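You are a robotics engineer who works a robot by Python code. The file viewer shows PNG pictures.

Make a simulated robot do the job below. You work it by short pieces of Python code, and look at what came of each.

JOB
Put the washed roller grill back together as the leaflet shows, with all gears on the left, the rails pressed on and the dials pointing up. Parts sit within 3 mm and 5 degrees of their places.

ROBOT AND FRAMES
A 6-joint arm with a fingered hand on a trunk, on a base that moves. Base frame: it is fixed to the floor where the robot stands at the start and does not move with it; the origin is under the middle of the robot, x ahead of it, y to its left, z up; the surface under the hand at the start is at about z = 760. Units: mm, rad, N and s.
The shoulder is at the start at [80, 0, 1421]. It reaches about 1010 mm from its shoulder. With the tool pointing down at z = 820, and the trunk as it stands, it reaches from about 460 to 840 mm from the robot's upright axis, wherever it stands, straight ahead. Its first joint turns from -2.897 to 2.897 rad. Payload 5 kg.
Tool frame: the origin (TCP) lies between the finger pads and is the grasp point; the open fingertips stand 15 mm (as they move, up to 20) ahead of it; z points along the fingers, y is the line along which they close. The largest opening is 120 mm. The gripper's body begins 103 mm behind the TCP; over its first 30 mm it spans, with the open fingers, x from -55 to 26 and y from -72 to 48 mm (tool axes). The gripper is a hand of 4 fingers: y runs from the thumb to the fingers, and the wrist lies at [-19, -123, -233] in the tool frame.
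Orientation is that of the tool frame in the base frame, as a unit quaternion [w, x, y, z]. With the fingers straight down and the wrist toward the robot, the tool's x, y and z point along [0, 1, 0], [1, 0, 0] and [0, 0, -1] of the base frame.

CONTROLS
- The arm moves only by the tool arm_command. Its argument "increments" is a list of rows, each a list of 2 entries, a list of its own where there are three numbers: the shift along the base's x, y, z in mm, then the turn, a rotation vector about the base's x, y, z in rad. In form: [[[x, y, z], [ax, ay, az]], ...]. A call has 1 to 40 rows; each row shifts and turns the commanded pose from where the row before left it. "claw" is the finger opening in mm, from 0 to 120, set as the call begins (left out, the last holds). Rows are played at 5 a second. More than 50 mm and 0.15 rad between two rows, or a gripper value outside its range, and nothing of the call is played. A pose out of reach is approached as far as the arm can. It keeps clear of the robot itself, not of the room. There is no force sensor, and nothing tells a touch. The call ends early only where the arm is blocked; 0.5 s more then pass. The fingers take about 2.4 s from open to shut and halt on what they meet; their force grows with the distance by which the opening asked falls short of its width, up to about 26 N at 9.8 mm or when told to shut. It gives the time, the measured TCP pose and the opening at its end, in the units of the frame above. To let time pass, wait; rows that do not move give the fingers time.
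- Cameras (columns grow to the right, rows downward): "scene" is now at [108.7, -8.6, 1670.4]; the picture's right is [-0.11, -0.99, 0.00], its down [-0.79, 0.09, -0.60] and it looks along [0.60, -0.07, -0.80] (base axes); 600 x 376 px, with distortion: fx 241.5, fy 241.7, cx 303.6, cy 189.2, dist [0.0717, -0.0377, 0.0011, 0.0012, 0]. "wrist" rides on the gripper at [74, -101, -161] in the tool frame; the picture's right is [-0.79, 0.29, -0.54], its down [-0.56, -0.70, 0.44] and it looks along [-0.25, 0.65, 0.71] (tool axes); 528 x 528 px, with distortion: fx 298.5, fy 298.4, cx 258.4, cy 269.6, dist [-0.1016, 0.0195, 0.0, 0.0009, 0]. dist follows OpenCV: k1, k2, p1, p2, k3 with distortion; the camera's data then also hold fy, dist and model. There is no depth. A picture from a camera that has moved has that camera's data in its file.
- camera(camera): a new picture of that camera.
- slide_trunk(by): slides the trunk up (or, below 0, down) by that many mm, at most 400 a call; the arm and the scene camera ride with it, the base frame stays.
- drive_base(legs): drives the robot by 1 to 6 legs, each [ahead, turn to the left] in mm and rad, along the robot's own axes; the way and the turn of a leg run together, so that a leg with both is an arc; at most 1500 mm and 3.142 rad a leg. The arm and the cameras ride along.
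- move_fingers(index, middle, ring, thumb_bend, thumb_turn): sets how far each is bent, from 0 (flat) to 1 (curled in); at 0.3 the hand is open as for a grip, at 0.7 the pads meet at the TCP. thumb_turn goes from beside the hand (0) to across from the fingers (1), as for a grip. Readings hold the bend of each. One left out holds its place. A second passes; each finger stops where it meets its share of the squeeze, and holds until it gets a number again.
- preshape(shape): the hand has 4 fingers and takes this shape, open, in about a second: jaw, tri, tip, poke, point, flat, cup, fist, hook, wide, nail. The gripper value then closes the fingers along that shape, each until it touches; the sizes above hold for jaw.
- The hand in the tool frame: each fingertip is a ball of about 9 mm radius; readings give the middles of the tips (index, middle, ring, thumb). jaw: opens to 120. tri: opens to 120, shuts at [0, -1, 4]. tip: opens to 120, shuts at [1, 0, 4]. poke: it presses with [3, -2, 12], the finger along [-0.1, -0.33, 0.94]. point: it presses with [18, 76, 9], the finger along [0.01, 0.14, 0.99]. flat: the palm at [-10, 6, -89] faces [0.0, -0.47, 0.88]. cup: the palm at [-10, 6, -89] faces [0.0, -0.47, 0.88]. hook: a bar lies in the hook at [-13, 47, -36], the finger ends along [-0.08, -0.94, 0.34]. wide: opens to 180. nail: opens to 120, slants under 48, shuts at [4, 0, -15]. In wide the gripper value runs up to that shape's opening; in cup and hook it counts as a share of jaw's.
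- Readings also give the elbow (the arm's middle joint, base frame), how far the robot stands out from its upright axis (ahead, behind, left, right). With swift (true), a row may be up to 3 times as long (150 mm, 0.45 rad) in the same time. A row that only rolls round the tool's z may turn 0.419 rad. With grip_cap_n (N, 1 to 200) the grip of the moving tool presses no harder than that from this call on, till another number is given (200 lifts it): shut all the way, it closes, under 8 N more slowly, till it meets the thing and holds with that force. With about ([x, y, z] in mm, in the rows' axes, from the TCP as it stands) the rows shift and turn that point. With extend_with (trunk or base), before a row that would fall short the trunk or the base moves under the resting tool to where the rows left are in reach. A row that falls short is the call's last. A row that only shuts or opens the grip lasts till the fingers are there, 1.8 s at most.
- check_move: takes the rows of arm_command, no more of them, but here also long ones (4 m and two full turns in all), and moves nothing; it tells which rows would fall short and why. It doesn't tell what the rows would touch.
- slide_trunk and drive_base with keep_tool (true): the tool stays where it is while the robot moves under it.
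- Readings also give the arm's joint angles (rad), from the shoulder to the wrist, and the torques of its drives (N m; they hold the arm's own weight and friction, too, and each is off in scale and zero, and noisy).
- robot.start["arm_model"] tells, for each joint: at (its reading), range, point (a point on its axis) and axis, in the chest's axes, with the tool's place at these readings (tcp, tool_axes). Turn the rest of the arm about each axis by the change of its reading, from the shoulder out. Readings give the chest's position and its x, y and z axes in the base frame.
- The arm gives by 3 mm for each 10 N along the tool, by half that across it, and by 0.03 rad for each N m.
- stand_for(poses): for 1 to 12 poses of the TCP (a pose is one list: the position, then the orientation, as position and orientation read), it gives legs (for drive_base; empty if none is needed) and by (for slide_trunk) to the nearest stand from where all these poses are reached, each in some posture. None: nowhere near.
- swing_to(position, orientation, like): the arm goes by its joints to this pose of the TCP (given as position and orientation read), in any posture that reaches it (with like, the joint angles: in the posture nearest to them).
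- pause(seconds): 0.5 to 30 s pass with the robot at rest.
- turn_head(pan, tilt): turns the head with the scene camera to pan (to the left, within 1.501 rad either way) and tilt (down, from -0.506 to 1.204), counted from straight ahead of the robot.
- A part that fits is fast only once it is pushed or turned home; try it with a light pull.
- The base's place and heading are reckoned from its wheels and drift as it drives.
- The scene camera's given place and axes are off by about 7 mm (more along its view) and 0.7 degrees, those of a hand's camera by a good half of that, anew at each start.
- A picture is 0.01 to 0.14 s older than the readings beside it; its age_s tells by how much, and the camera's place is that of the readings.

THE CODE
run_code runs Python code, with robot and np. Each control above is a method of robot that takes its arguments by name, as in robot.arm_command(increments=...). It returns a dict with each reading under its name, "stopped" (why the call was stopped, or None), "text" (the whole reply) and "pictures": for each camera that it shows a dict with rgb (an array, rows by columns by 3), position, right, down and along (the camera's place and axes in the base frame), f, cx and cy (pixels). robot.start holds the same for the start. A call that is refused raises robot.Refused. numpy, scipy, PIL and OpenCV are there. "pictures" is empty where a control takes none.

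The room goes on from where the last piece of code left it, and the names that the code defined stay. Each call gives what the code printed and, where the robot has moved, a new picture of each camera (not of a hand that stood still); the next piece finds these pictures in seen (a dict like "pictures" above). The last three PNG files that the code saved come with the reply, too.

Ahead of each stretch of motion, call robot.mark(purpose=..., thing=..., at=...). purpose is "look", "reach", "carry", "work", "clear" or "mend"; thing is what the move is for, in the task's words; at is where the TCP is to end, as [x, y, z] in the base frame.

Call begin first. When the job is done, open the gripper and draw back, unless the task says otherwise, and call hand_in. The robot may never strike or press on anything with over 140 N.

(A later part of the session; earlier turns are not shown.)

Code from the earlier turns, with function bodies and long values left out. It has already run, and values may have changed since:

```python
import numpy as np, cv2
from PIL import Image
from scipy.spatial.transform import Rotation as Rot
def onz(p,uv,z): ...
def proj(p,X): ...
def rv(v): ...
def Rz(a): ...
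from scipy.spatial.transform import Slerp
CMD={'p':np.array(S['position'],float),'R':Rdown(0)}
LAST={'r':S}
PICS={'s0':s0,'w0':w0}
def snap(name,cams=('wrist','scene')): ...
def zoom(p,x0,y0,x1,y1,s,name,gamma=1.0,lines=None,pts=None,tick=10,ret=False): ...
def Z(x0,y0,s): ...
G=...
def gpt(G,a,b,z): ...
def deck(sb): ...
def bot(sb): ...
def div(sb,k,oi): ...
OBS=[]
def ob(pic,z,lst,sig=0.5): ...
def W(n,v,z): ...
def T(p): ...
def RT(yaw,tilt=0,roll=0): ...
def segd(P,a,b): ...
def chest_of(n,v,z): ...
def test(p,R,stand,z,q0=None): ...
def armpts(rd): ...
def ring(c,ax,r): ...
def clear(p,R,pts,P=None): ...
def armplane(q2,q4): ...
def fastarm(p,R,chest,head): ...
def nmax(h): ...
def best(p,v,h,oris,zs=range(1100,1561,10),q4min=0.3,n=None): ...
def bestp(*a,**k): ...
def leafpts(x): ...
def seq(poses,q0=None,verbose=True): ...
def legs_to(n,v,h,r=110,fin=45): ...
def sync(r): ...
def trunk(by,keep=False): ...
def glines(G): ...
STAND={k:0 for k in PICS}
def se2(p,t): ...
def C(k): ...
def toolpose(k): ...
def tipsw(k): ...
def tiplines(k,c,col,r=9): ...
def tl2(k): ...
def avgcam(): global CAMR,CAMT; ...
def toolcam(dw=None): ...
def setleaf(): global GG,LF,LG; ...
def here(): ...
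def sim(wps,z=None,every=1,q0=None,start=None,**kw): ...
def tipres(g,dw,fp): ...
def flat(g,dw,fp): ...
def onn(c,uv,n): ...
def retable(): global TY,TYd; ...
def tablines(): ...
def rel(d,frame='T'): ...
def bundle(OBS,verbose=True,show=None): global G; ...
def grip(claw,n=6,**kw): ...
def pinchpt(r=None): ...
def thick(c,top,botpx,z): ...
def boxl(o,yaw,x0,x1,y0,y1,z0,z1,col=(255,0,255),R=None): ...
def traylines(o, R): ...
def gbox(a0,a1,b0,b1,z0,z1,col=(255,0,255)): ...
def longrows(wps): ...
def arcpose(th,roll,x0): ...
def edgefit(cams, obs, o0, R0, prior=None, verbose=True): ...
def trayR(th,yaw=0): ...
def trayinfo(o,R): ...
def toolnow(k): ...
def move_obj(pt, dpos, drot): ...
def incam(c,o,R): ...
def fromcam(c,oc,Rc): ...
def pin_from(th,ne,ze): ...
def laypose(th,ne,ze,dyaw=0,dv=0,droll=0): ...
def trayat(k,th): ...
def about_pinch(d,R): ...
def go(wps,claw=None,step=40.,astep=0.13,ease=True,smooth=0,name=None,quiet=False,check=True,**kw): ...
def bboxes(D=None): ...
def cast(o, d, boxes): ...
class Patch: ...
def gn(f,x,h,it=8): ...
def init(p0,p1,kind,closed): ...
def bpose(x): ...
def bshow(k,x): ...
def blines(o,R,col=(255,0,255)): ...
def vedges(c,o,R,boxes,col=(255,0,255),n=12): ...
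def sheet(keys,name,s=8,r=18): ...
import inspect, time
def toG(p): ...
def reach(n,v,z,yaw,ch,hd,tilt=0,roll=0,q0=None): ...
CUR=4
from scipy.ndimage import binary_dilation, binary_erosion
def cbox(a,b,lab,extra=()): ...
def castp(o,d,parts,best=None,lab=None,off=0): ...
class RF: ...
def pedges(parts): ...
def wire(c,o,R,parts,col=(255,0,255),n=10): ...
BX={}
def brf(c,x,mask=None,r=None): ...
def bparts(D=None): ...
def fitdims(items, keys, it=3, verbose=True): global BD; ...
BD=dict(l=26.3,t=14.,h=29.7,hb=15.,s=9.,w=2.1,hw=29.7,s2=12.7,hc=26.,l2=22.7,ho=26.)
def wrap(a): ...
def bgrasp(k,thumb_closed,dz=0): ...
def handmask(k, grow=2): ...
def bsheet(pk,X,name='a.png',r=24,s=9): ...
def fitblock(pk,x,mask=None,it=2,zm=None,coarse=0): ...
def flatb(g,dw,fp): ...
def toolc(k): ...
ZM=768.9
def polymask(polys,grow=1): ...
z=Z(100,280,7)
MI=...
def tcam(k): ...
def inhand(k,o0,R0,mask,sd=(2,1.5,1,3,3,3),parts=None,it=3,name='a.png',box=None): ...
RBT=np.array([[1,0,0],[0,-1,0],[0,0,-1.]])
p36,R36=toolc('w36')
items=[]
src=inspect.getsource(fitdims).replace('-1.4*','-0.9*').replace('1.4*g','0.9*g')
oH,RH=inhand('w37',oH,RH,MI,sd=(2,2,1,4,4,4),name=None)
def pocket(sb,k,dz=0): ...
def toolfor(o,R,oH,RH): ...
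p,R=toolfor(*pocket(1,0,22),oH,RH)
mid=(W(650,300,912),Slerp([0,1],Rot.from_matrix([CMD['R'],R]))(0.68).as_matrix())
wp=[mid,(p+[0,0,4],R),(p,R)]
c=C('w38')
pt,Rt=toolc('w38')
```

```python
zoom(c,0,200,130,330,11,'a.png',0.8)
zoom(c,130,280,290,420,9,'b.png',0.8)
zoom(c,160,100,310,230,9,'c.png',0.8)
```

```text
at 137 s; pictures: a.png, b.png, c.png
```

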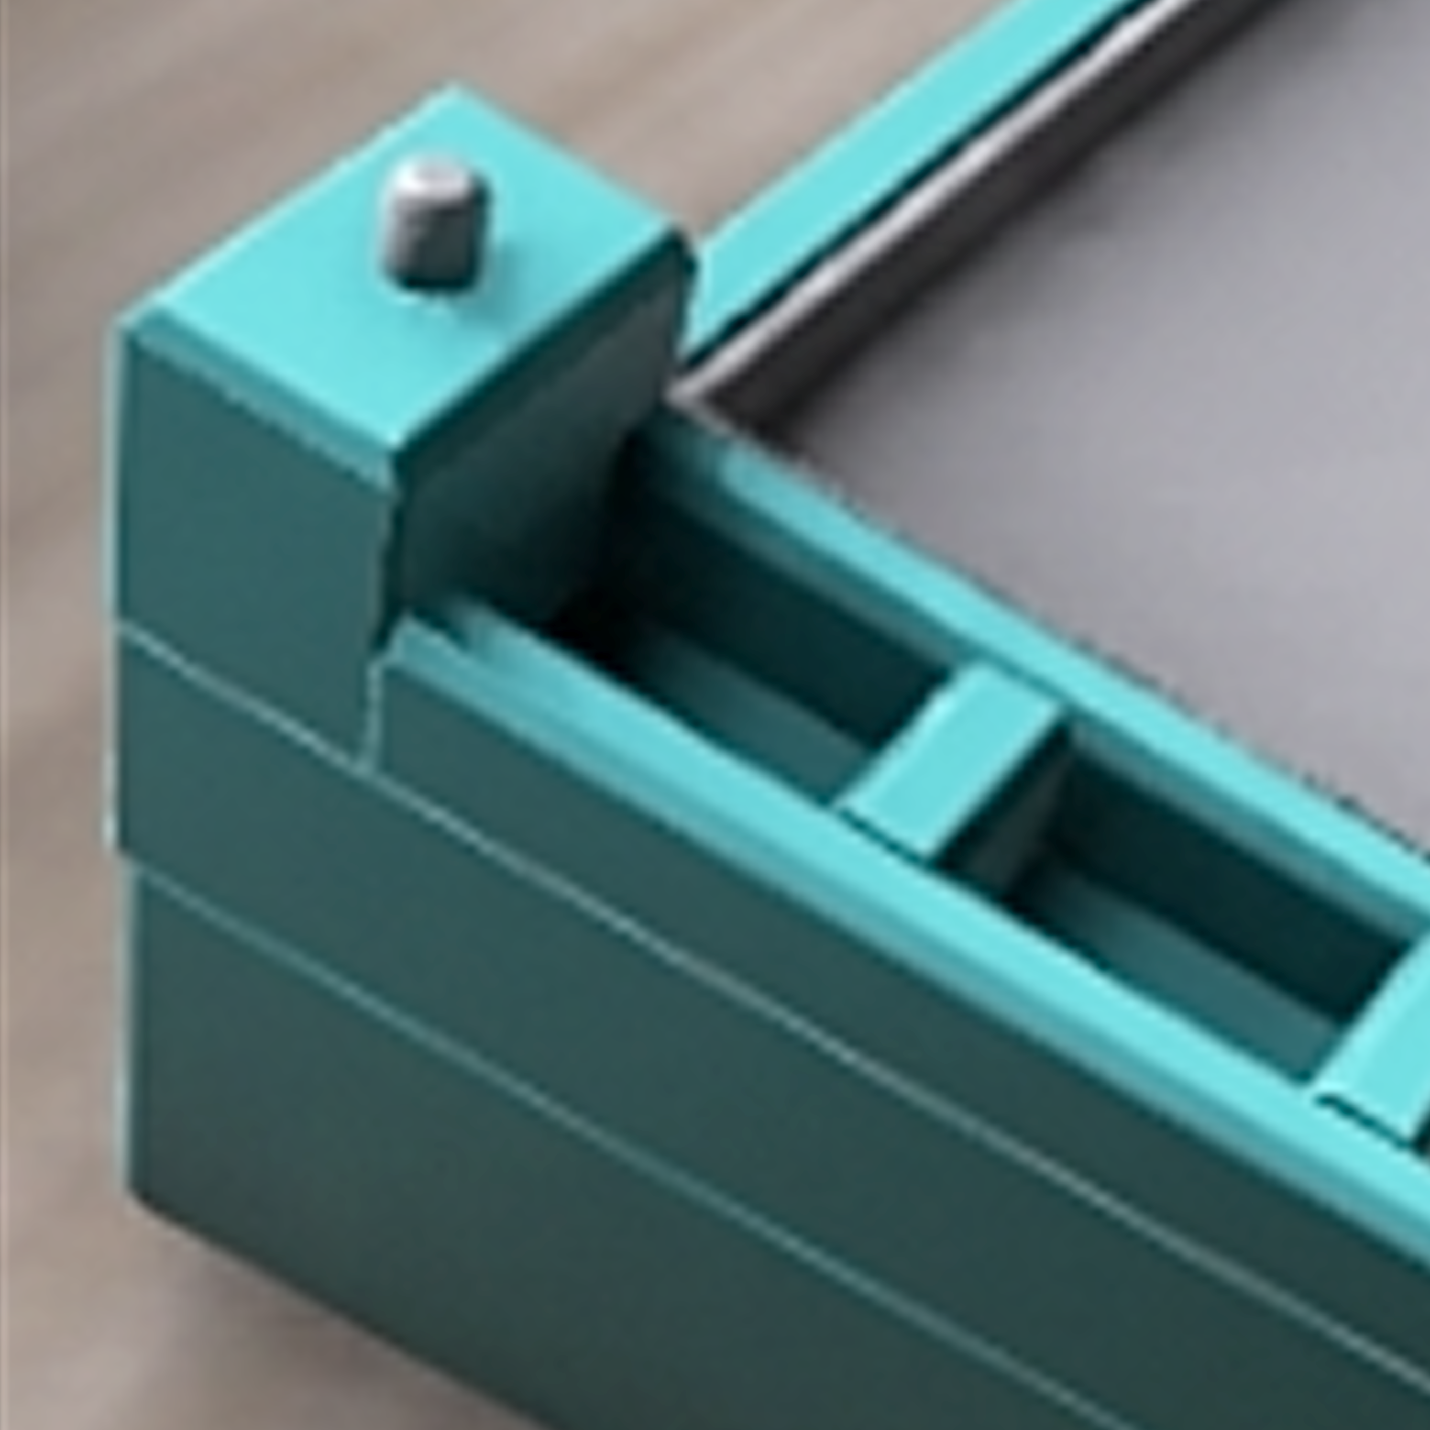

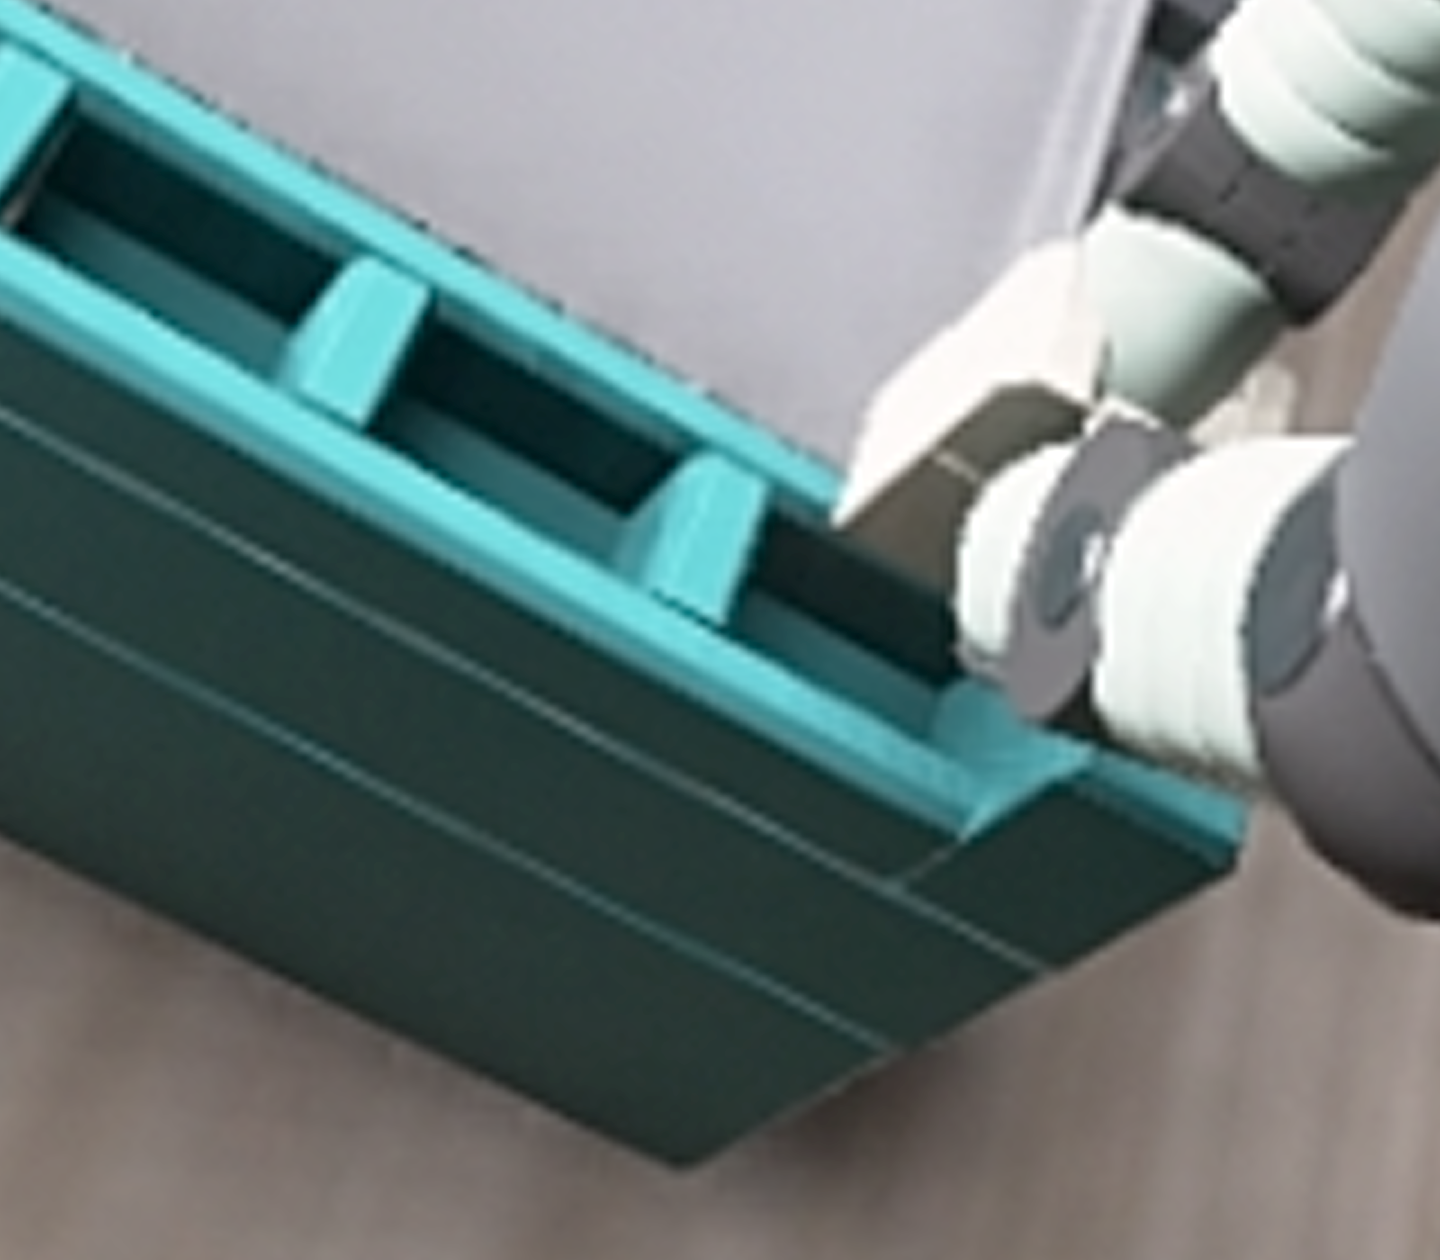

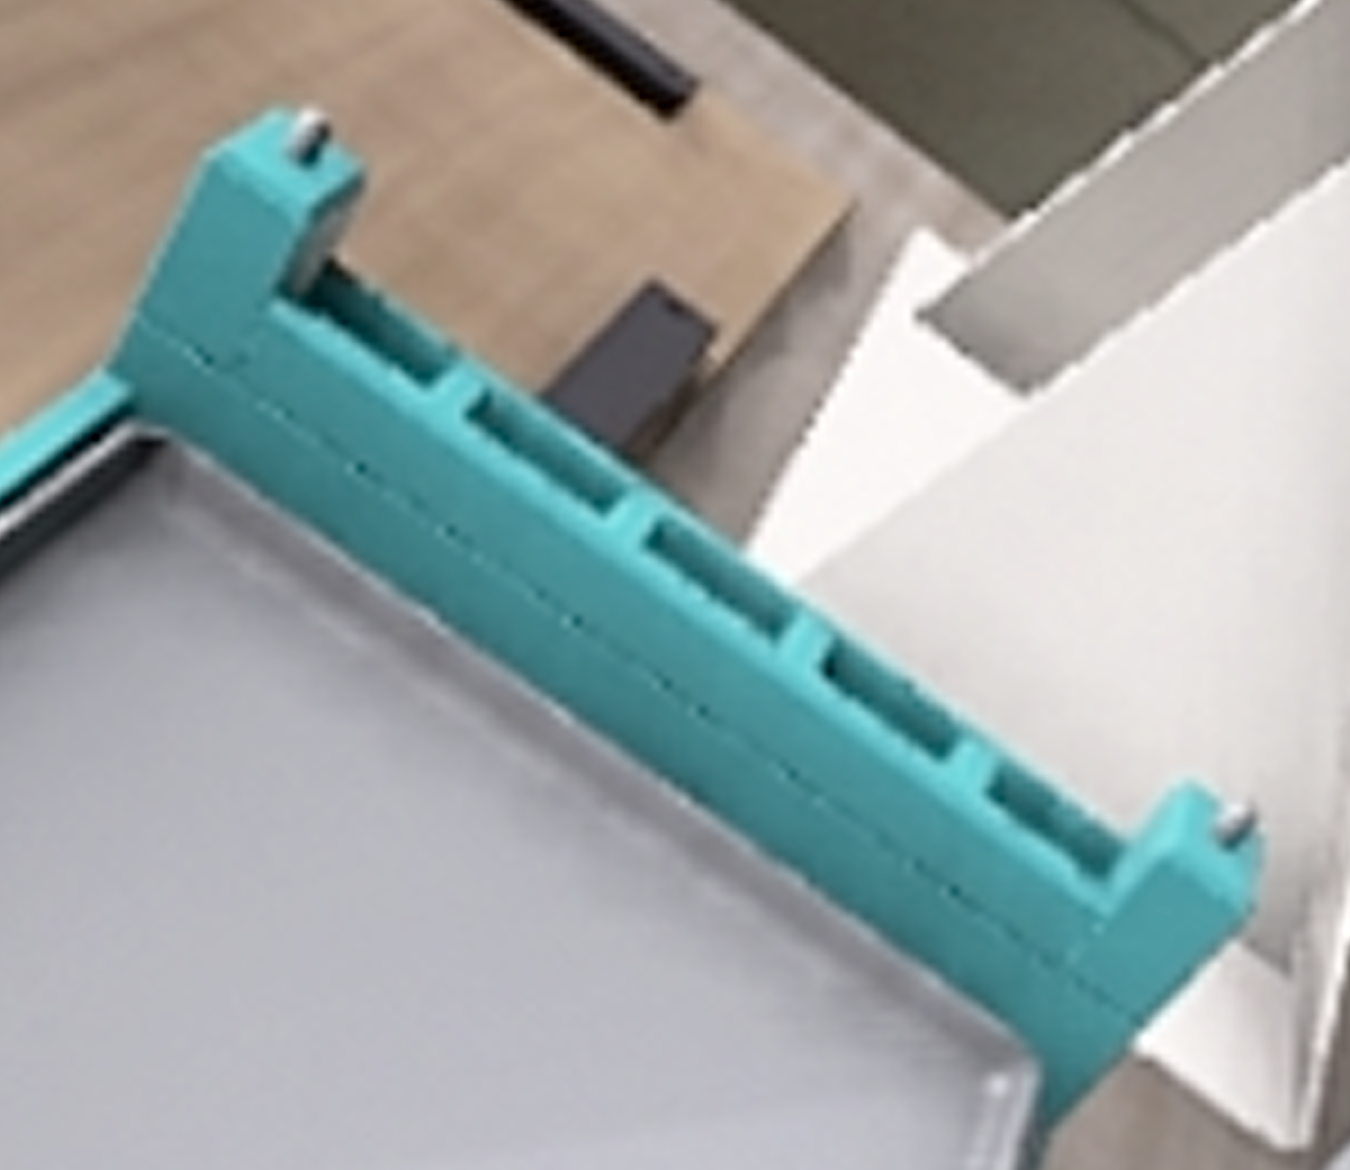

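```python
GD=dict(A=104.3,Bo=164.7,Bi=137.1,PL=18.4,zp=15.8,zf=-15.,zd=-42.2,z0=-94.2,pitch=36.,pa=28.2,pb=15.4,cx=1.6,cz=2.8,px=1.5,pz=2.5,zpin=23.,rp=2.6,zv=0.)
def gparts(D=None,sides=(1,-1)):
    D=D or GD; A,Bo,Bi=D['A'],D['Bo'],D['Bi']; bc=(Bo+Bi)/2; cx,cz=D['cx'],D['cz']; P=[cbox([-A,-Bo,D['z0']],[A,Bo,D['zd']],[1,2,3,4,5,7])]
    def ch(a,b,axes,cx,cz,lab):
        E=[]
        for ax in axes:
            for s_,v in((-1,a[ax]),(1,b[ax])):
                n=[0,0,cx]; n[ax]=s_*cz; p=[0,0,b[2]-cz]; p[ax]=v; E.append((n,p,10+ax*2+(s_>0)))
        return cbox(a,b,lab,E)
    for sb in sides:
        o=lambda u,v:sorted((sb*u,sb*v)); L=[1,2,3,4,5,6]; Am=A-D['PL']
        b=o(Bi,Bo); P.append(cbox([-A,b[0],D['zd']],[A,b[1],D['zf']],[1,2,3,4,5,8]))
        for b,lab in((o(Bi,bc-D['pb']/2),[1,2,3,9,5,6] if sb>0 else [1,2,9,4,5,6]),(o(bc+D['pb']/2,Bo),[1,2,9,4,5,6] if sb>0 else [1,2,3,9,5,6])): P.append(ch([-Am,b[0],D['zf']],[Am,b[1],0],[1],cx,cz,lab))
        b=o(bc-D['pb']/2,bc+D['pb']/2)
        for k in range(4): a=(k-2)*D['pitch']; P.append(ch([a+D['pa']/2,b[0],D['zf']],[a+D['pitch']-D['pa']/2,b[1],D['zv']],[0],cx,cz,L))
        b=o(Bi,Bo)
        for sa in(-1,1):
            a=sorted((sa*Am,sa*A)); P.append(ch([a[0],b[0],D['zf']],[a[1],b[1],D['zp']],[0,1],D['px'],D['pz'],L))
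            c_=np.array([sa*(A-D['PL']/2),sb*bc,0]); r=D['rp']
            P.append(cbox(c_+[-r,-r,D['zp']],c_+[r,r,D['zpin']],[15,15,15,15,15,16],[([i,j,0],c_+np.array([i,j,0])*r*0.707,15) for i in(-1,1) for j in(-1,1)]))
    return P
from itertools import combinations
_TRI={}
def pverts(part):
    N,D,_=part; n=len(N)
    if n not in _TRI: _TRI[n]=np.array(list(combinations(range(n),3)))
    t=_TRI[n]; M=N[t].astype(float); ok=np.abs(np.linalg.det(M))>1e-4; V=np.linalg.solve(M[ok],D[t[ok]].astype(float)[...,None])[...,0]
    return V[(V@N.T-D).max(1)<1e-2]
def _labels(s,objs,base=None):
    n=len(s.d); b,l=(np.full(n,np.inf,np.float32),np.zeros(n,np.int16)) if base is None else (base[0].copy(),base[1].copy())
    for o,R,parts,off in objs:
        oc=R.T@(s.c['position']-o); R32=R.astype(np.float32)
        if n<30000: castp(oc,s.d@R32,parts,b,l,off); continue
        for part in parts:
            V=pverts(part)@R.T+o; cen=V.mean(0)
            if len(V)==0 or ((V-s.c['position'])@np.array(s.c['along'])).min()<20: continue
            if np.ptp(V,axis=0).max()>60: V=np.vstack([V,((V[:,None]+V[None])/2).reshape(-1,3)])
            u=(np.clip(proj(s.c,V),-300,900)-s.box[:2]+0.5)*s.ss; M=np.zeros((s.h*s.ss,s.w*s.ss),np.uint8); hull=cv2.convexHull(np.round(u).astype(np.int32))
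            cv2.fillConvexPoly(M,hull,1); cv2.polylines(M,[hull],True,1,4*s.ss); i=np.flatnonzero(M)
            if len(i): bb,ll=castp(oc,s.d[i]@R32,[part],b[i],l[i],off); b[i]=bb; l[i]=ll
    return b,l
RF.labels=_labels
def gpose(x=np.zeros(6),cen=None):
    o=np.array([G['gx'],G['gy'],G['zw']]); R=Rz(G['yaw']); cen=o if cen is None else cen; dR=rv(np.radians(R@x[3:]))
    return cen+dR@(o-cen)+R@x[:3],dR@R
z=Z(130,280,9)
MB=polymask([[z(*q) for q in [(825,530),(860,400),(1030,240),(1100,200),(1220,30),(1440,0),(1440,930),(1300,880),(1250,810),(1030,725),(950,670),(950,610)]]],1)
m=MB&handmask('w38',1)
t0=time.time(); F=RF(c,[0,105,305,415],m,ss=2,sig=3); cen=pocket(1,2)[0]; g=lambda x,D=None:[(*gpose(x,cen),gparts(D),0)]
F.band(g(np.zeros(6)),r=2); r0=F.res(g(np.zeros(6))); print(time.time()-t0,F.sel.sum())
x,cst=gn(lambda x:np.r_[F.res(g(x))*0.3,x/[2,2,2,.15,.15,.3]],np.zeros(6),[.3,.3,.3,.1,.1,.1],4); print(x,cst,time.time()-t0)
a,b=F.show(g(x),z=4); Image.fromarray(b).save('a.png'); xg38=x
```

```text
0.9035220146179199 14230
[-1.02 -0.84  1.08 -0.05 -0.23 -0.04] 2844.3090970789826 25.28054690361023
at 137 s; pictures: a.png
```

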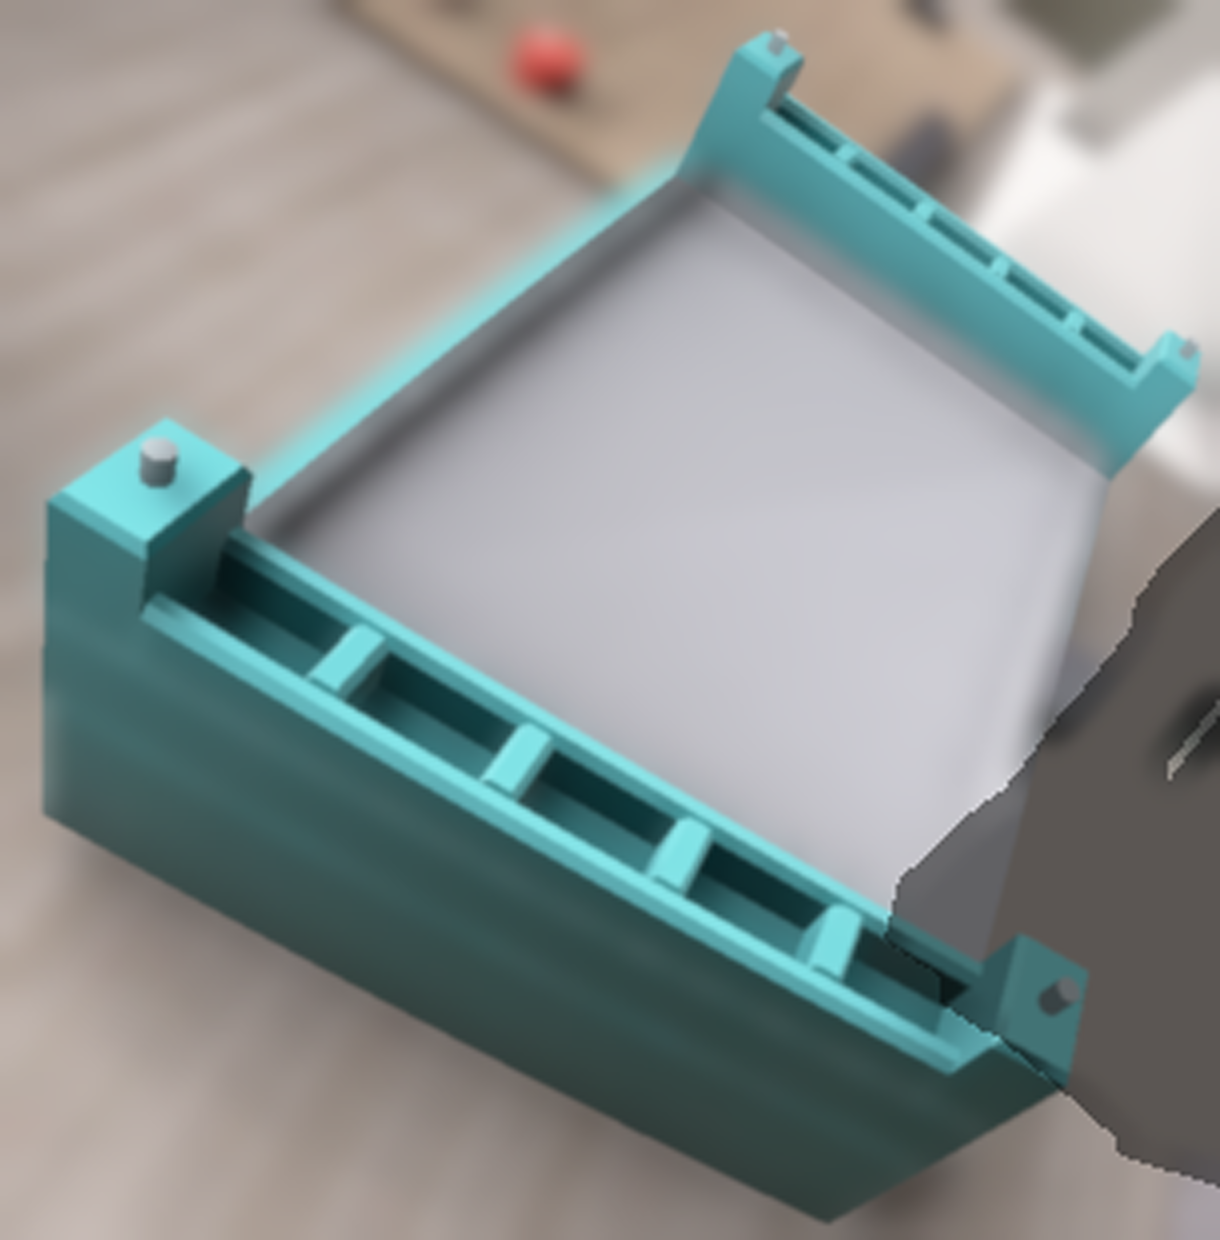

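```python
_gp0=gparts
GD.update(bw=7.,zb=-29.,zt=-29.3)
def gparts(D=None,sides=(1,-1)):
    D=D or GD; P=_gp0(D,sides)
    P.append(cbox([D['A']-D['bw'],-D['Bi'],D['zd']],[D['A'],D['Bi'],D['zb']],[17,2,3,4,5,6])); P.append(cbox([-94.5,-134,D['zd']],[95.5,134,D['zt']],[18]*6)); return P
def grf(k,mask,ss=2,sides=(1,-1),pad=6):
    c=C(k); o,R=gpose(); P=np.array([o+R@[a,sb*b,z] for a in np.linspace(-105,105,5) for sb in sides for b in(137,165) for z in(24,-45)]); u=proj(c,P)
    return RF(c,[*(u.min(0)-pad),*(u.max(0)+pad)],mask,ss=ss,sig=3)
def gband(F,objs):
    F.band(objs,r=2); l=F.labels(objs)[1].reshape(F.h*F.ss,F.w*F.ss)[F.ss//2::F.ss,F.ss//2::F.ss]
    bad=binary_dilation((l==17)|(l==7),iterations=3); F.sel&=~bad
t0=time.time()
GI=[[grf('w38',m),xg38.copy()],[grf('w32',handmask('w32',5)),np.zeros(6)]]
def fitg(GI,keys,it=2):
    hx=np.array([.3,.3,.3,.1,.1,.1]); sx=np.array([2,2,2,.15,.15,.3]); hk=0.4
    for _ in range(it):
        Hs=np.eye(len(keys))*0.2; gs=np.zeros(len(keys)); keep=[]; tot=0
        for it_ in GI:
            F,x=it_; f=lambda x,D:np.r_[F.res([(*gpose(x,cen),gparts(D),0)])*0.3,x/sx]; gband(F,[(*gpose(x,cen),gparts(),0)]); r=f(x,GD); tot+=r@r
            Jx=np.array([(f(x+np.eye(6)[i]*hx[i],GD)-f(x-np.eye(6)[i]*hx[i],GD))/2 for i in range(6)]).T
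            Jd=np.array([(f(x,{**GD,k:GD[k]+hk})-f(x,{**GD,k:GD[k]-hk}))/2 for k in keys]).T
            A=np.linalg.inv(Jx.T@Jx); B=Jx.T@Jd; Hs+=Jd.T@Jd-B.T@A@B; gs+=Jd.T@r-B.T@A@(Jx.T@r); keep.append((A,B,Jx.T@r))
        dd=np.clip(-np.linalg.solve(Hs,gs),-2.5,2.5)
        for it_,(A,B,g) in zip(GI,keep): it_[1]=it_[1]+np.clip(-A@(g+B@dd),-3,3)*hx
        for i,k in enumerate(keys): GD[k]+=dd[i]*hk
        print(round(tot),{k:round(float(GD[k]),1) for k in keys},[i[1].round(2) for i in GI],time.time()-t0)
fitg(GI,['A','Bo','Bi','PL','zp','zf','z0','pa','pb','cx','cz','px','pz','zpin','rp','zv','zt'],2)
```

```text
4644 {'A': 104.6, 'Bo': 164.8, 'Bi': 137.0, 'PL': 18.8, 'zp': 16.0, 'zf': -16.0, 'z0': -94.2, 'pa': 27.7, 'pb': 15.3, 'cx': 1.3, 'cz': 2.3, 'px': 1.0, 'pz': 2.6, 'zpin': 23.6, 'rp': 2.6, 'zv': -0.1, 'zt': -30.1} [array([-0.97, -0.82,  0.93, -0.02, -0.23, -0.05]), array([ 0.01,  0.32, -0.04,  0.07, -0.03, -0.04])] 46.26474189758301
3242 {'A': 104.7, 'Bo': 165.0, 'Bi': 137.0, 'PL': 18.8, 'zp': 16.2, 'zf': -16.2, 'z0': -94.0, 'pa': 27.1, 'pb': 15.3, 'cx': 1.4, 'cz': 2.3, 'px': 1.2, 'pz': 2.9, 'zpin': 24.0, 'rp': 2.8, 'zv': -0.3, 'zt': -30.3} [array([-1.03, -1.01,  0.86, -0.03, -0.23, -0.03]), array([ 0.03,  0.3 , -0.06,  0.09, -0.05, -0.05])] 90.26633763313293
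at 137 s; pictures: none, as the robot has not moved
```

```python
t0=time.time()
fitg(GI,['A','Bo','Bi','PL','zp','zf','pa','pb','cx','cz','px','pz','zpin','zv'],2)
F,x=GI[0]; o,R=gpose(x,cen)
zoom(c,0,200,290,420,5,'a.png',0.8,lines=wire(c,o,R,gparts()[1:-2]))
z=Z(130,280,9)
MI=polymask([[z(*q) for q in [(1075,240),(1100,200),(1220,30),(1440,0),(1440,930),(1300,880),(1250,810),(1030,725),(955,670),(955,540),(1000,470),(1075,440),(1110,400),(1105,300)]]],1)
oH2,RH2=inhand('w38',oH,RH,MI,sd=(1,1,1,2,2,2),name='b.png')
```

```text
3131 {'A': 104.7, 'Bo': 165.1, 'Bi': 137.0, 'PL': 18.8, 'zp': 16.2, 'zf': -16.1, 'pa': 27.2, 'pb': 15.2, 'cx': 1.5, 'cz': 2.3, 'px': 1.1, 'pz': 2.8, 'zpin': 24.1, 'zv': -0.2} [array([-1.  , -1.09,  0.82, -0.02, -0.23, -0.04]), array([ 0.13,  0.28, -0.12,  0.1 , -0.05, -0.05])] 41.38198399543762
3128 {'A': 104.8, 'Bo': 165.1, 'Bi': 137.1, 'PL': 18.8, 'zp': 16.2, 'zf': -16.1, 'pa': 27.2, 'pb': 15.2, 'cx': 1.4, 'cz': 2.3, 'px': 1.1, 'pz': 2.8, 'zpin': 24.2, 'zv': -0.2} [array([-1.02, -1.2 ,  0.75, -0.02, -0.24, -0.04]), array([ 0.21,  0.29, -0.2 ,  0.11, -0.05, -0.05])] 80.5051794052124
dx [ 0.46  0.09 -0.58 -0.83  0.22 -2.4 ] sd [0.13 0.21 0.3  0.3  0.21 0.34] cost 0.3 bottom [ 0.83  0.72 26.46]
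at 137 s; pictures: a.png, b.png
```

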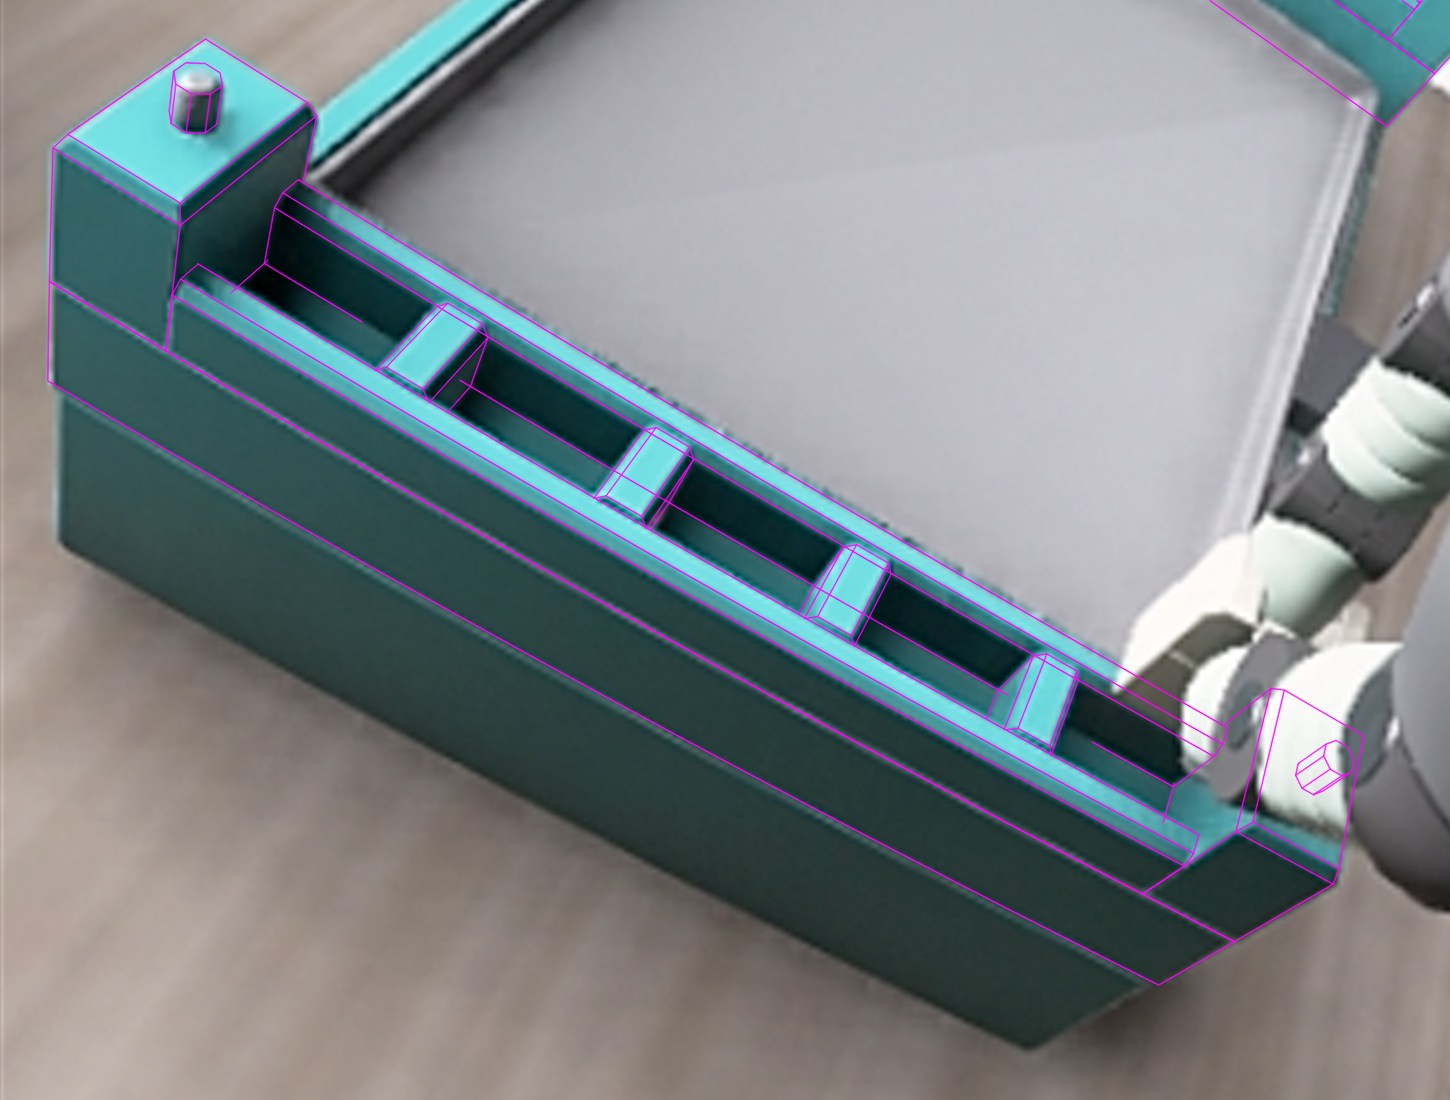

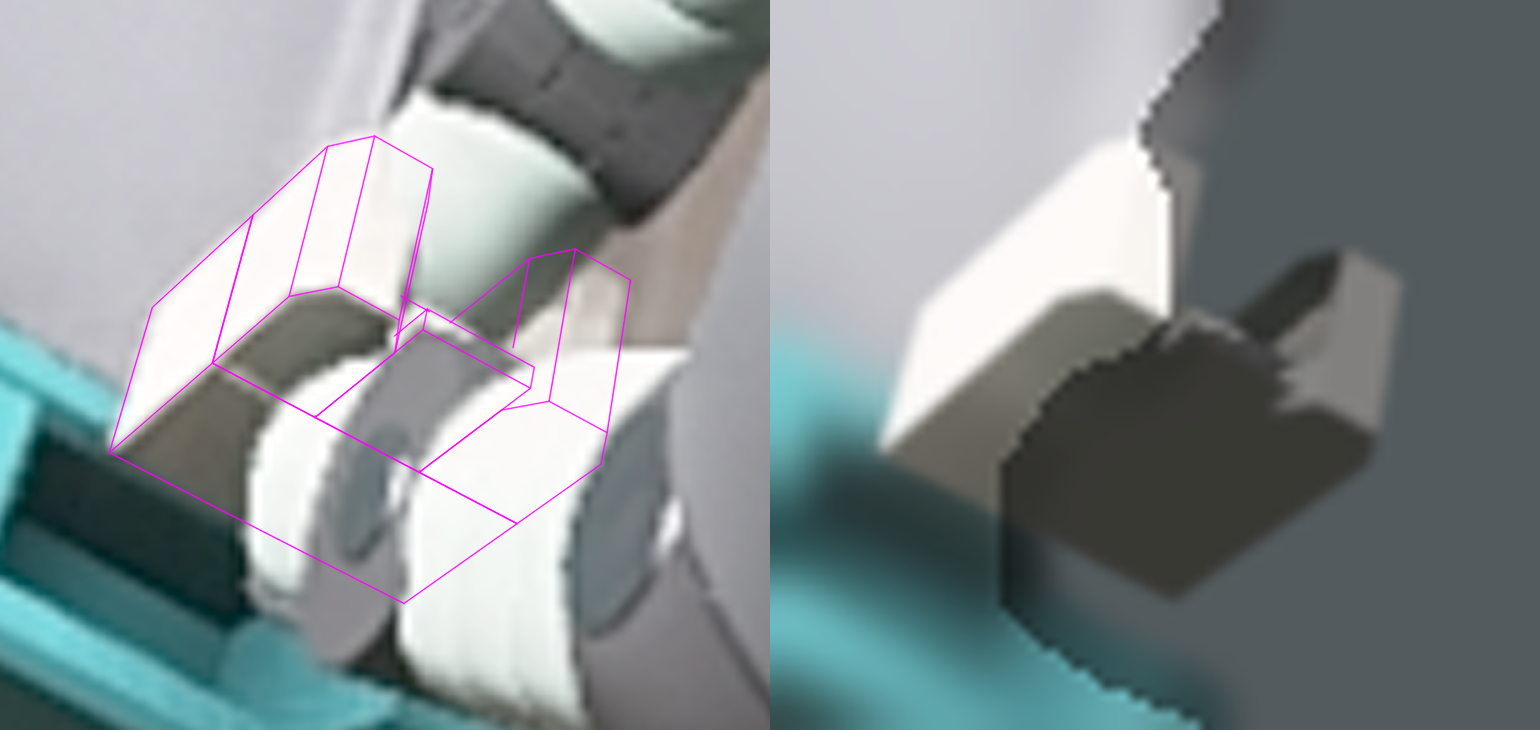

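```python
oHm=(oH+oH2)/2; RHm=Rot.from_matrix([RH,RH2]).mean().as_matrix()
bc=(GD['Bo']+GD['Bi'])/2
def pock(gp,sb,k,d=(0,0,0)):
    o,R=gp; return o+R@(np.array([(k-2)*GD['pitch'],sb*bc,0])+d),R@Rz(0 if sb>0 else np.pi)
def offs(pk,gp,sb,k,oH,RH):
    pt,Rt=toolc(pk); o,R=pock(gp,sb,k); d=gp[1].T@(pt+Rt@oH-o); a=np.degrees(gp[1].T@Rot.from_matrix(Rt@RH@R.T).as_rotvec()); print('block-pocket',d.round(2),'deg',a.round(2)); return d,a
def aim(pk,gp,sb,k,oH,RH,d):
    pt,Rt=toolc(pk); p,R=toolfor(*pock(gp,sb,k,d),oH,RH); p0,R0=PICS[pk]['cmd']
    return p0+(p-pt),R@Rt.T@R0
_snap0=snap
def snap(name,cams=('wrist','scene')):
    _snap0(name,cams)
    for c_ in cams: PICS[c_[0]+name]['cmd']=(CMD['p'].copy(),CMD['R'].copy()); STAND[c_[0]+name]=CUR
PICS['w38']['cmd']=(CMD['p'].copy(),CMD['R'].copy())
gp=gpose(GI[0][1],cen); offs('w38',gp,1,0,oHm,RHm)
go([aim('w38',gp,1,0,oHm,RHm,(0.7,0,19)),aim('w38',gp,1,0,oHm,RHm,(0.5,0,3))],step=10,name='39')
c=C('w39'); pt,Rt=toolc('w39')
zoom(c,160,280,300,400,9,'a.png',0.8,lines=wire(c,*gp,gparts()[1:-2])+wire(c,pt+Rt@oHm,Rt@RHm,bparts(),(0,255,0)))
```

```text
block-pocket [ 2.8   3.02 23.53] deg [-0.2   0.22  1.11]
t 137.9 pos [653.6  37.  892.7] err [1.47 1.62 3.13] aerr deg [0.11 0.2  0.04] w 6.6 stop None
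  q [0.117, -0.003, 0.0, 1.916, -0.808, -1.703, 1.262] tq [0.69, 10.5, 0.06, 8.58, -1.54, 0.58, 0.21] chest [251.8, 359.4, 1432.0] elbow [365.0, 323.8, 1025.3]
at 138 s; pictures: scene, wrist, a.png
```

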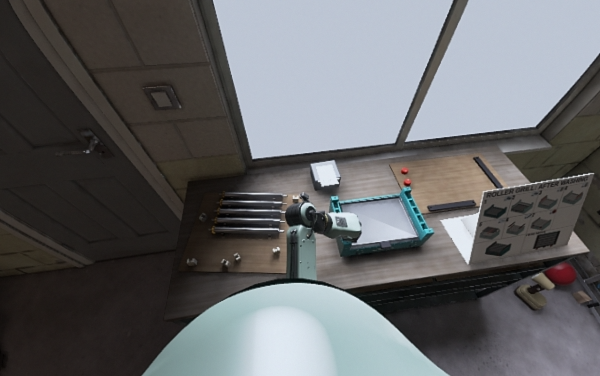

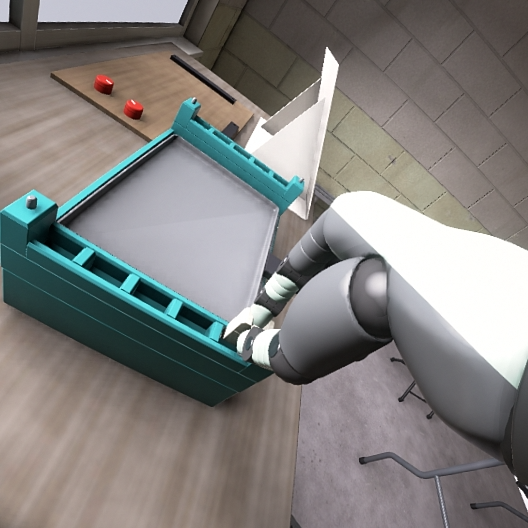

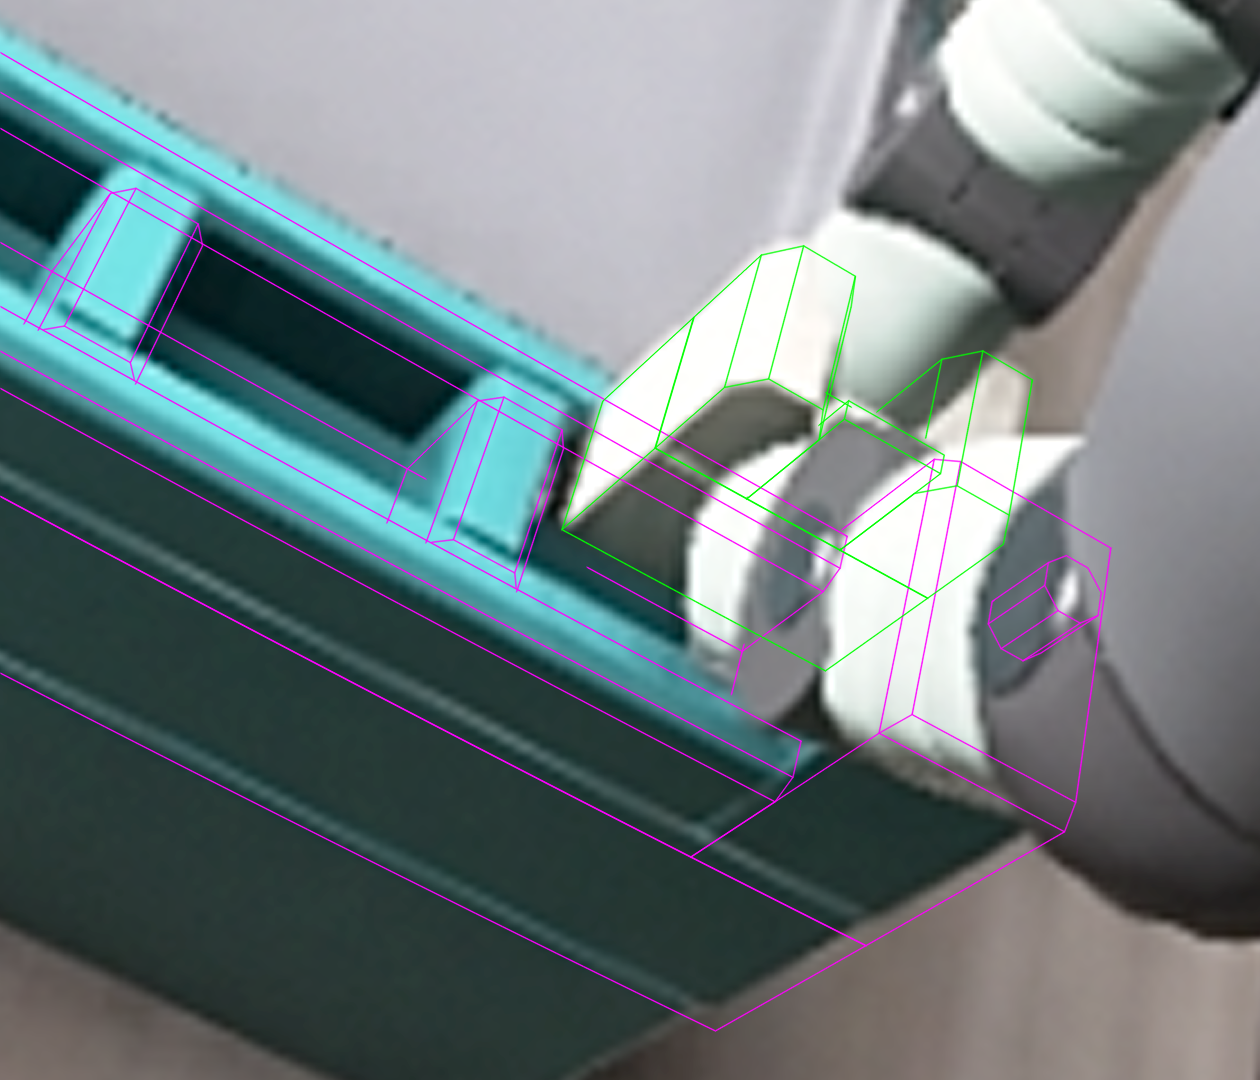

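```python
def gfit(k,mask,sb=1,kk=2,x0=None,extra=None,it=3,sides=(1,-1)):
    cen=pocket(sb,kk)[0]; F=grf(k,mask,sides=sides); P=gparts(sides=sides); sx=np.array([3,3,2,.2,.2,.3]); hx=np.array([.3,.3,.3,.1,.1,.1])
    g=lambda x:[(*gpose(x,cen),P,0)]+(extra(gpose(x,cen)) if extra else []); f=lambda x:np.r_[F.res(g(x))*0.3,x/sx]; x=np.zeros(6) if x0 is None else x0.copy()
    gband(F,g(x)); F.sel=binary_dilation(F.sel,iterations=1)&(F.m>0)
    cand=[(0,0)]+[(2.2*np.cos(a),2.2*np.sin(a)) for a in np.arange(6)*np.pi/3]; cs=[np.sum(f(x+[a,b,0,0,0,0])**2) for a,b in cand]; x[:2]+=cand[int(np.argmin(cs))]
    y,_=gn(lambda y:f(np.r_[y,x[2:]]),x[:2],[.5,.5],3); x[:2]=y
    gband(F,g(x)); x,cst=gn(f,x,hx,it); print('grill dx',x.round(2),'cost',round(cst/F.sel.sum(),3)); return gpose(x,cen)
t0=time.time(); gp=gfit('w39',MB&handmask('w39',1),1,0); print(time.time()-t0)
offs('w39',gp,1,0,oHm,RHm)
zoom(c,160,280,300,400,9,'a.png',0.8,lines=wire(c,*gp,gparts()[1:-2])+wire(c,pt+Rt@oHm,Rt@RHm,bparts(),(0,255,0)))
for k in ('w38','w39'): print(toolc(k)[0]-PICS[k]['cmd'][0], np.array(PICS[k]['rd']['position'])-PICS[k]['cmd'][0], PICS[k].get('age_s'))
```

```text
grill dx [ 0.32  2.12  0.43 -0.08 -0.22  0.15] cost 0.301
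35.33408832550049
block-pocket [-0.52 -5.1   4.76] deg [-0.2   0.34 -0.01]
[1.91 1.75 1.71] [1.77 1.55 2.3 ] 0.015
[ 1.95 -0.02  3.44] [1.47 1.62 3.13] 0.034
at 138 s; pictures: a.png
```

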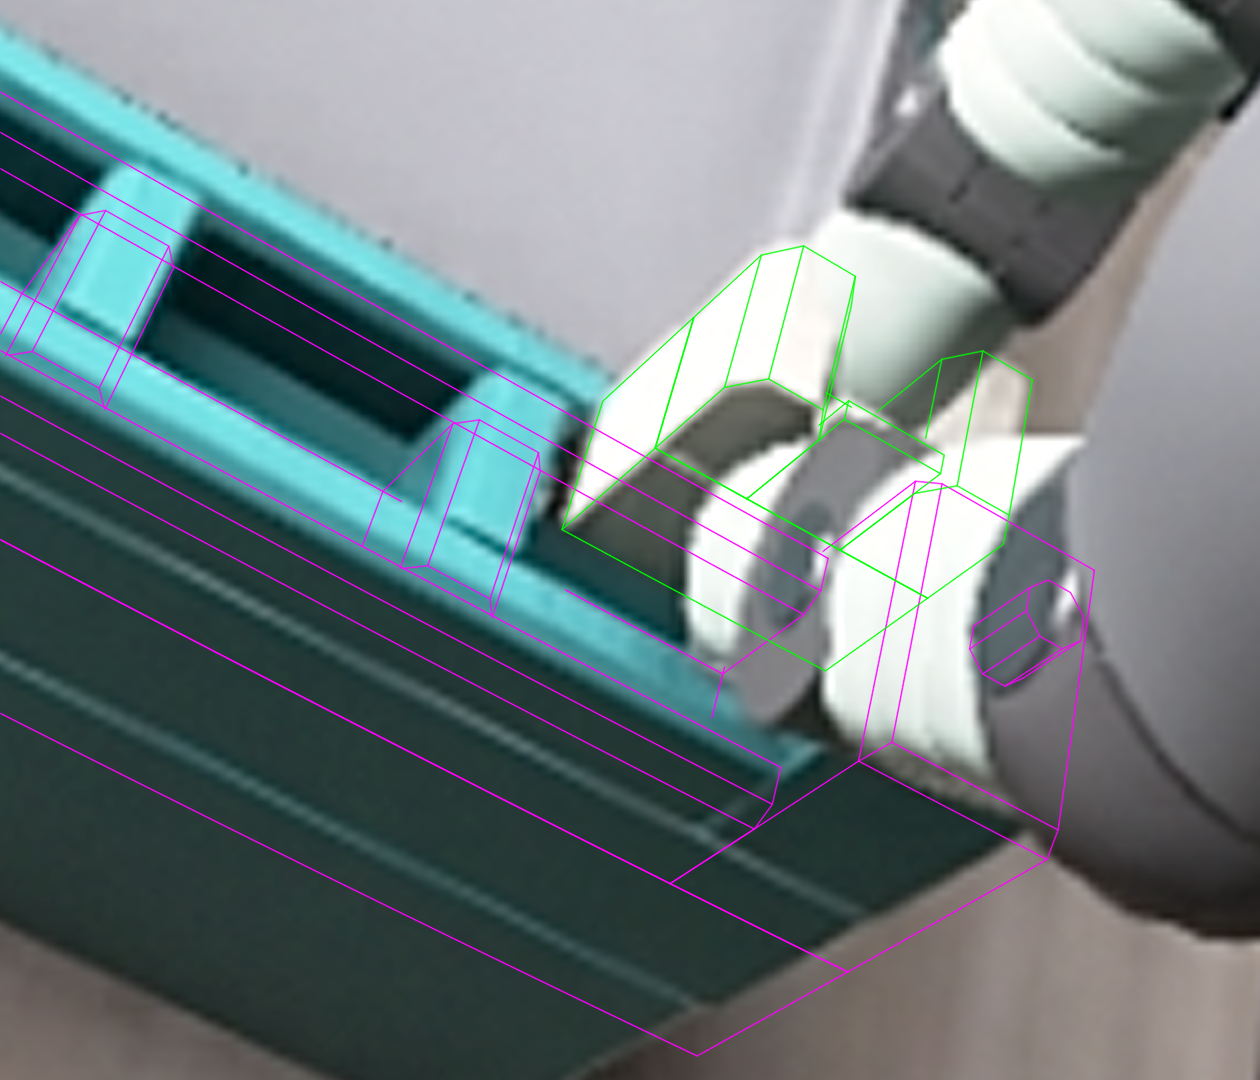

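```python
def coarse_shift(F,objs,rng=8,cell=20):
    l=F.labels(objs)[1].reshape(F.h*F.ss,F.w*F.ss)[F.ss//2::F.ss,F.ss//2::F.ss].astype(int); F.band(objs,r=4); sel=F.sel&~binary_dilation((l==17)|(l==7),iterations=2)
    yy,xx=np.nonzero(sel); key=l[yy,xx]*10000+(yy//cell)*100+xx//cell; _,key=np.unique(key,return_inverse=True); img=F.c['rgb'].astype(np.float32)/255; best_=[]
    cnt=np.bincount(key)
    for dv in range(-rng,rng+1):
        for du in range(-rng,rng+1):
            I=img[np.clip(yy+F.box[1]+dv,0,img.shape[0]-1),np.clip(xx+F.box[0]+du,0,img.shape[1]-1)]
            mu=np.array([np.bincount(key,I[:,j])/cnt for j in range(3)]).T; best_.append((np.abs(I-mu[key]).mean(),du,dv))
    best_.sort(); return np.array(best_[0][1:],float)
def gfit(k,mask,sb=1,kk=2,x0=None,extra=None,it=3,sides=(1,-1)):
    cen=pocket(sb,kk)[0]; P=gparts(sides=sides); sx=np.array([3,3,2,.2,.2,.3]); hx=np.array([.3,.3,.3,.1,.1,.1]); x=np.zeros(6) if x0 is None else x0.copy()
    g=lambda x:[(*gpose(x,cen),P,0)]+(extra(gpose(x,cen)) if extra else []); F=grf(k,mask,sides=(sb,),ss=1,pad=10); c=F.c
    sh=coarse_shift(F,g(x)); q=pocket(sb,2)[0]; x[:3]+=Rz(G['yaw']).T@(onz(c,proj(c,q)[0]+sh,q[2])[0]-q)
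    F=grf(k,mask,sides=sides); f=lambda x:np.r_[F.res(g(x))*0.3,x/sx]
    gband(F,g(x)); r=f(x); J=np.array([(f(x+np.eye(6)[i]*hx[i])-f(x-np.eye(6)[i]*hx[i]))/2 for i in range(6)]).T
    for i in range(2*it):
        if i==it: gband(F,g(x)); r=f(x); J=np.array([(f(x+np.eye(6)[i]*hx[i])-f(x-np.eye(6)[i]*hx[i]))/2 for i in range(6)]).T
        x=x-np.linalg.solve(J.T@J,J.T@r)*hx; r=f(x)
    print('shift',sh,'grill dx',x.round(2),'cost',round(r@r/F.sel.sum(),3)); return gpose(x,cen)
t0=time.time(); gp=gfit('w39',MB&handmask('w39',1),1,0); print(time.time()-t0)
offs('w39',gp,1,0,oHm,RHm)
zoom(c,160,280,300,400,9,'a.png',0.8,lines=wire(c,*gp,gparts()[1:-2])+wire(c,pt+Rt@oHm,Rt@RHm,bparts(),(0,255,0)))
```

```text
shift [ 2. -4.] grill dx [-0.19 -2.76  1.42 -0.14 -0.11  0.09] cost 0.113
15.715969562530518
block-pocket [-0.01 -0.22  3.78] deg [-0.14  0.23  0.04]
at 138 s; pictures: a.png
```

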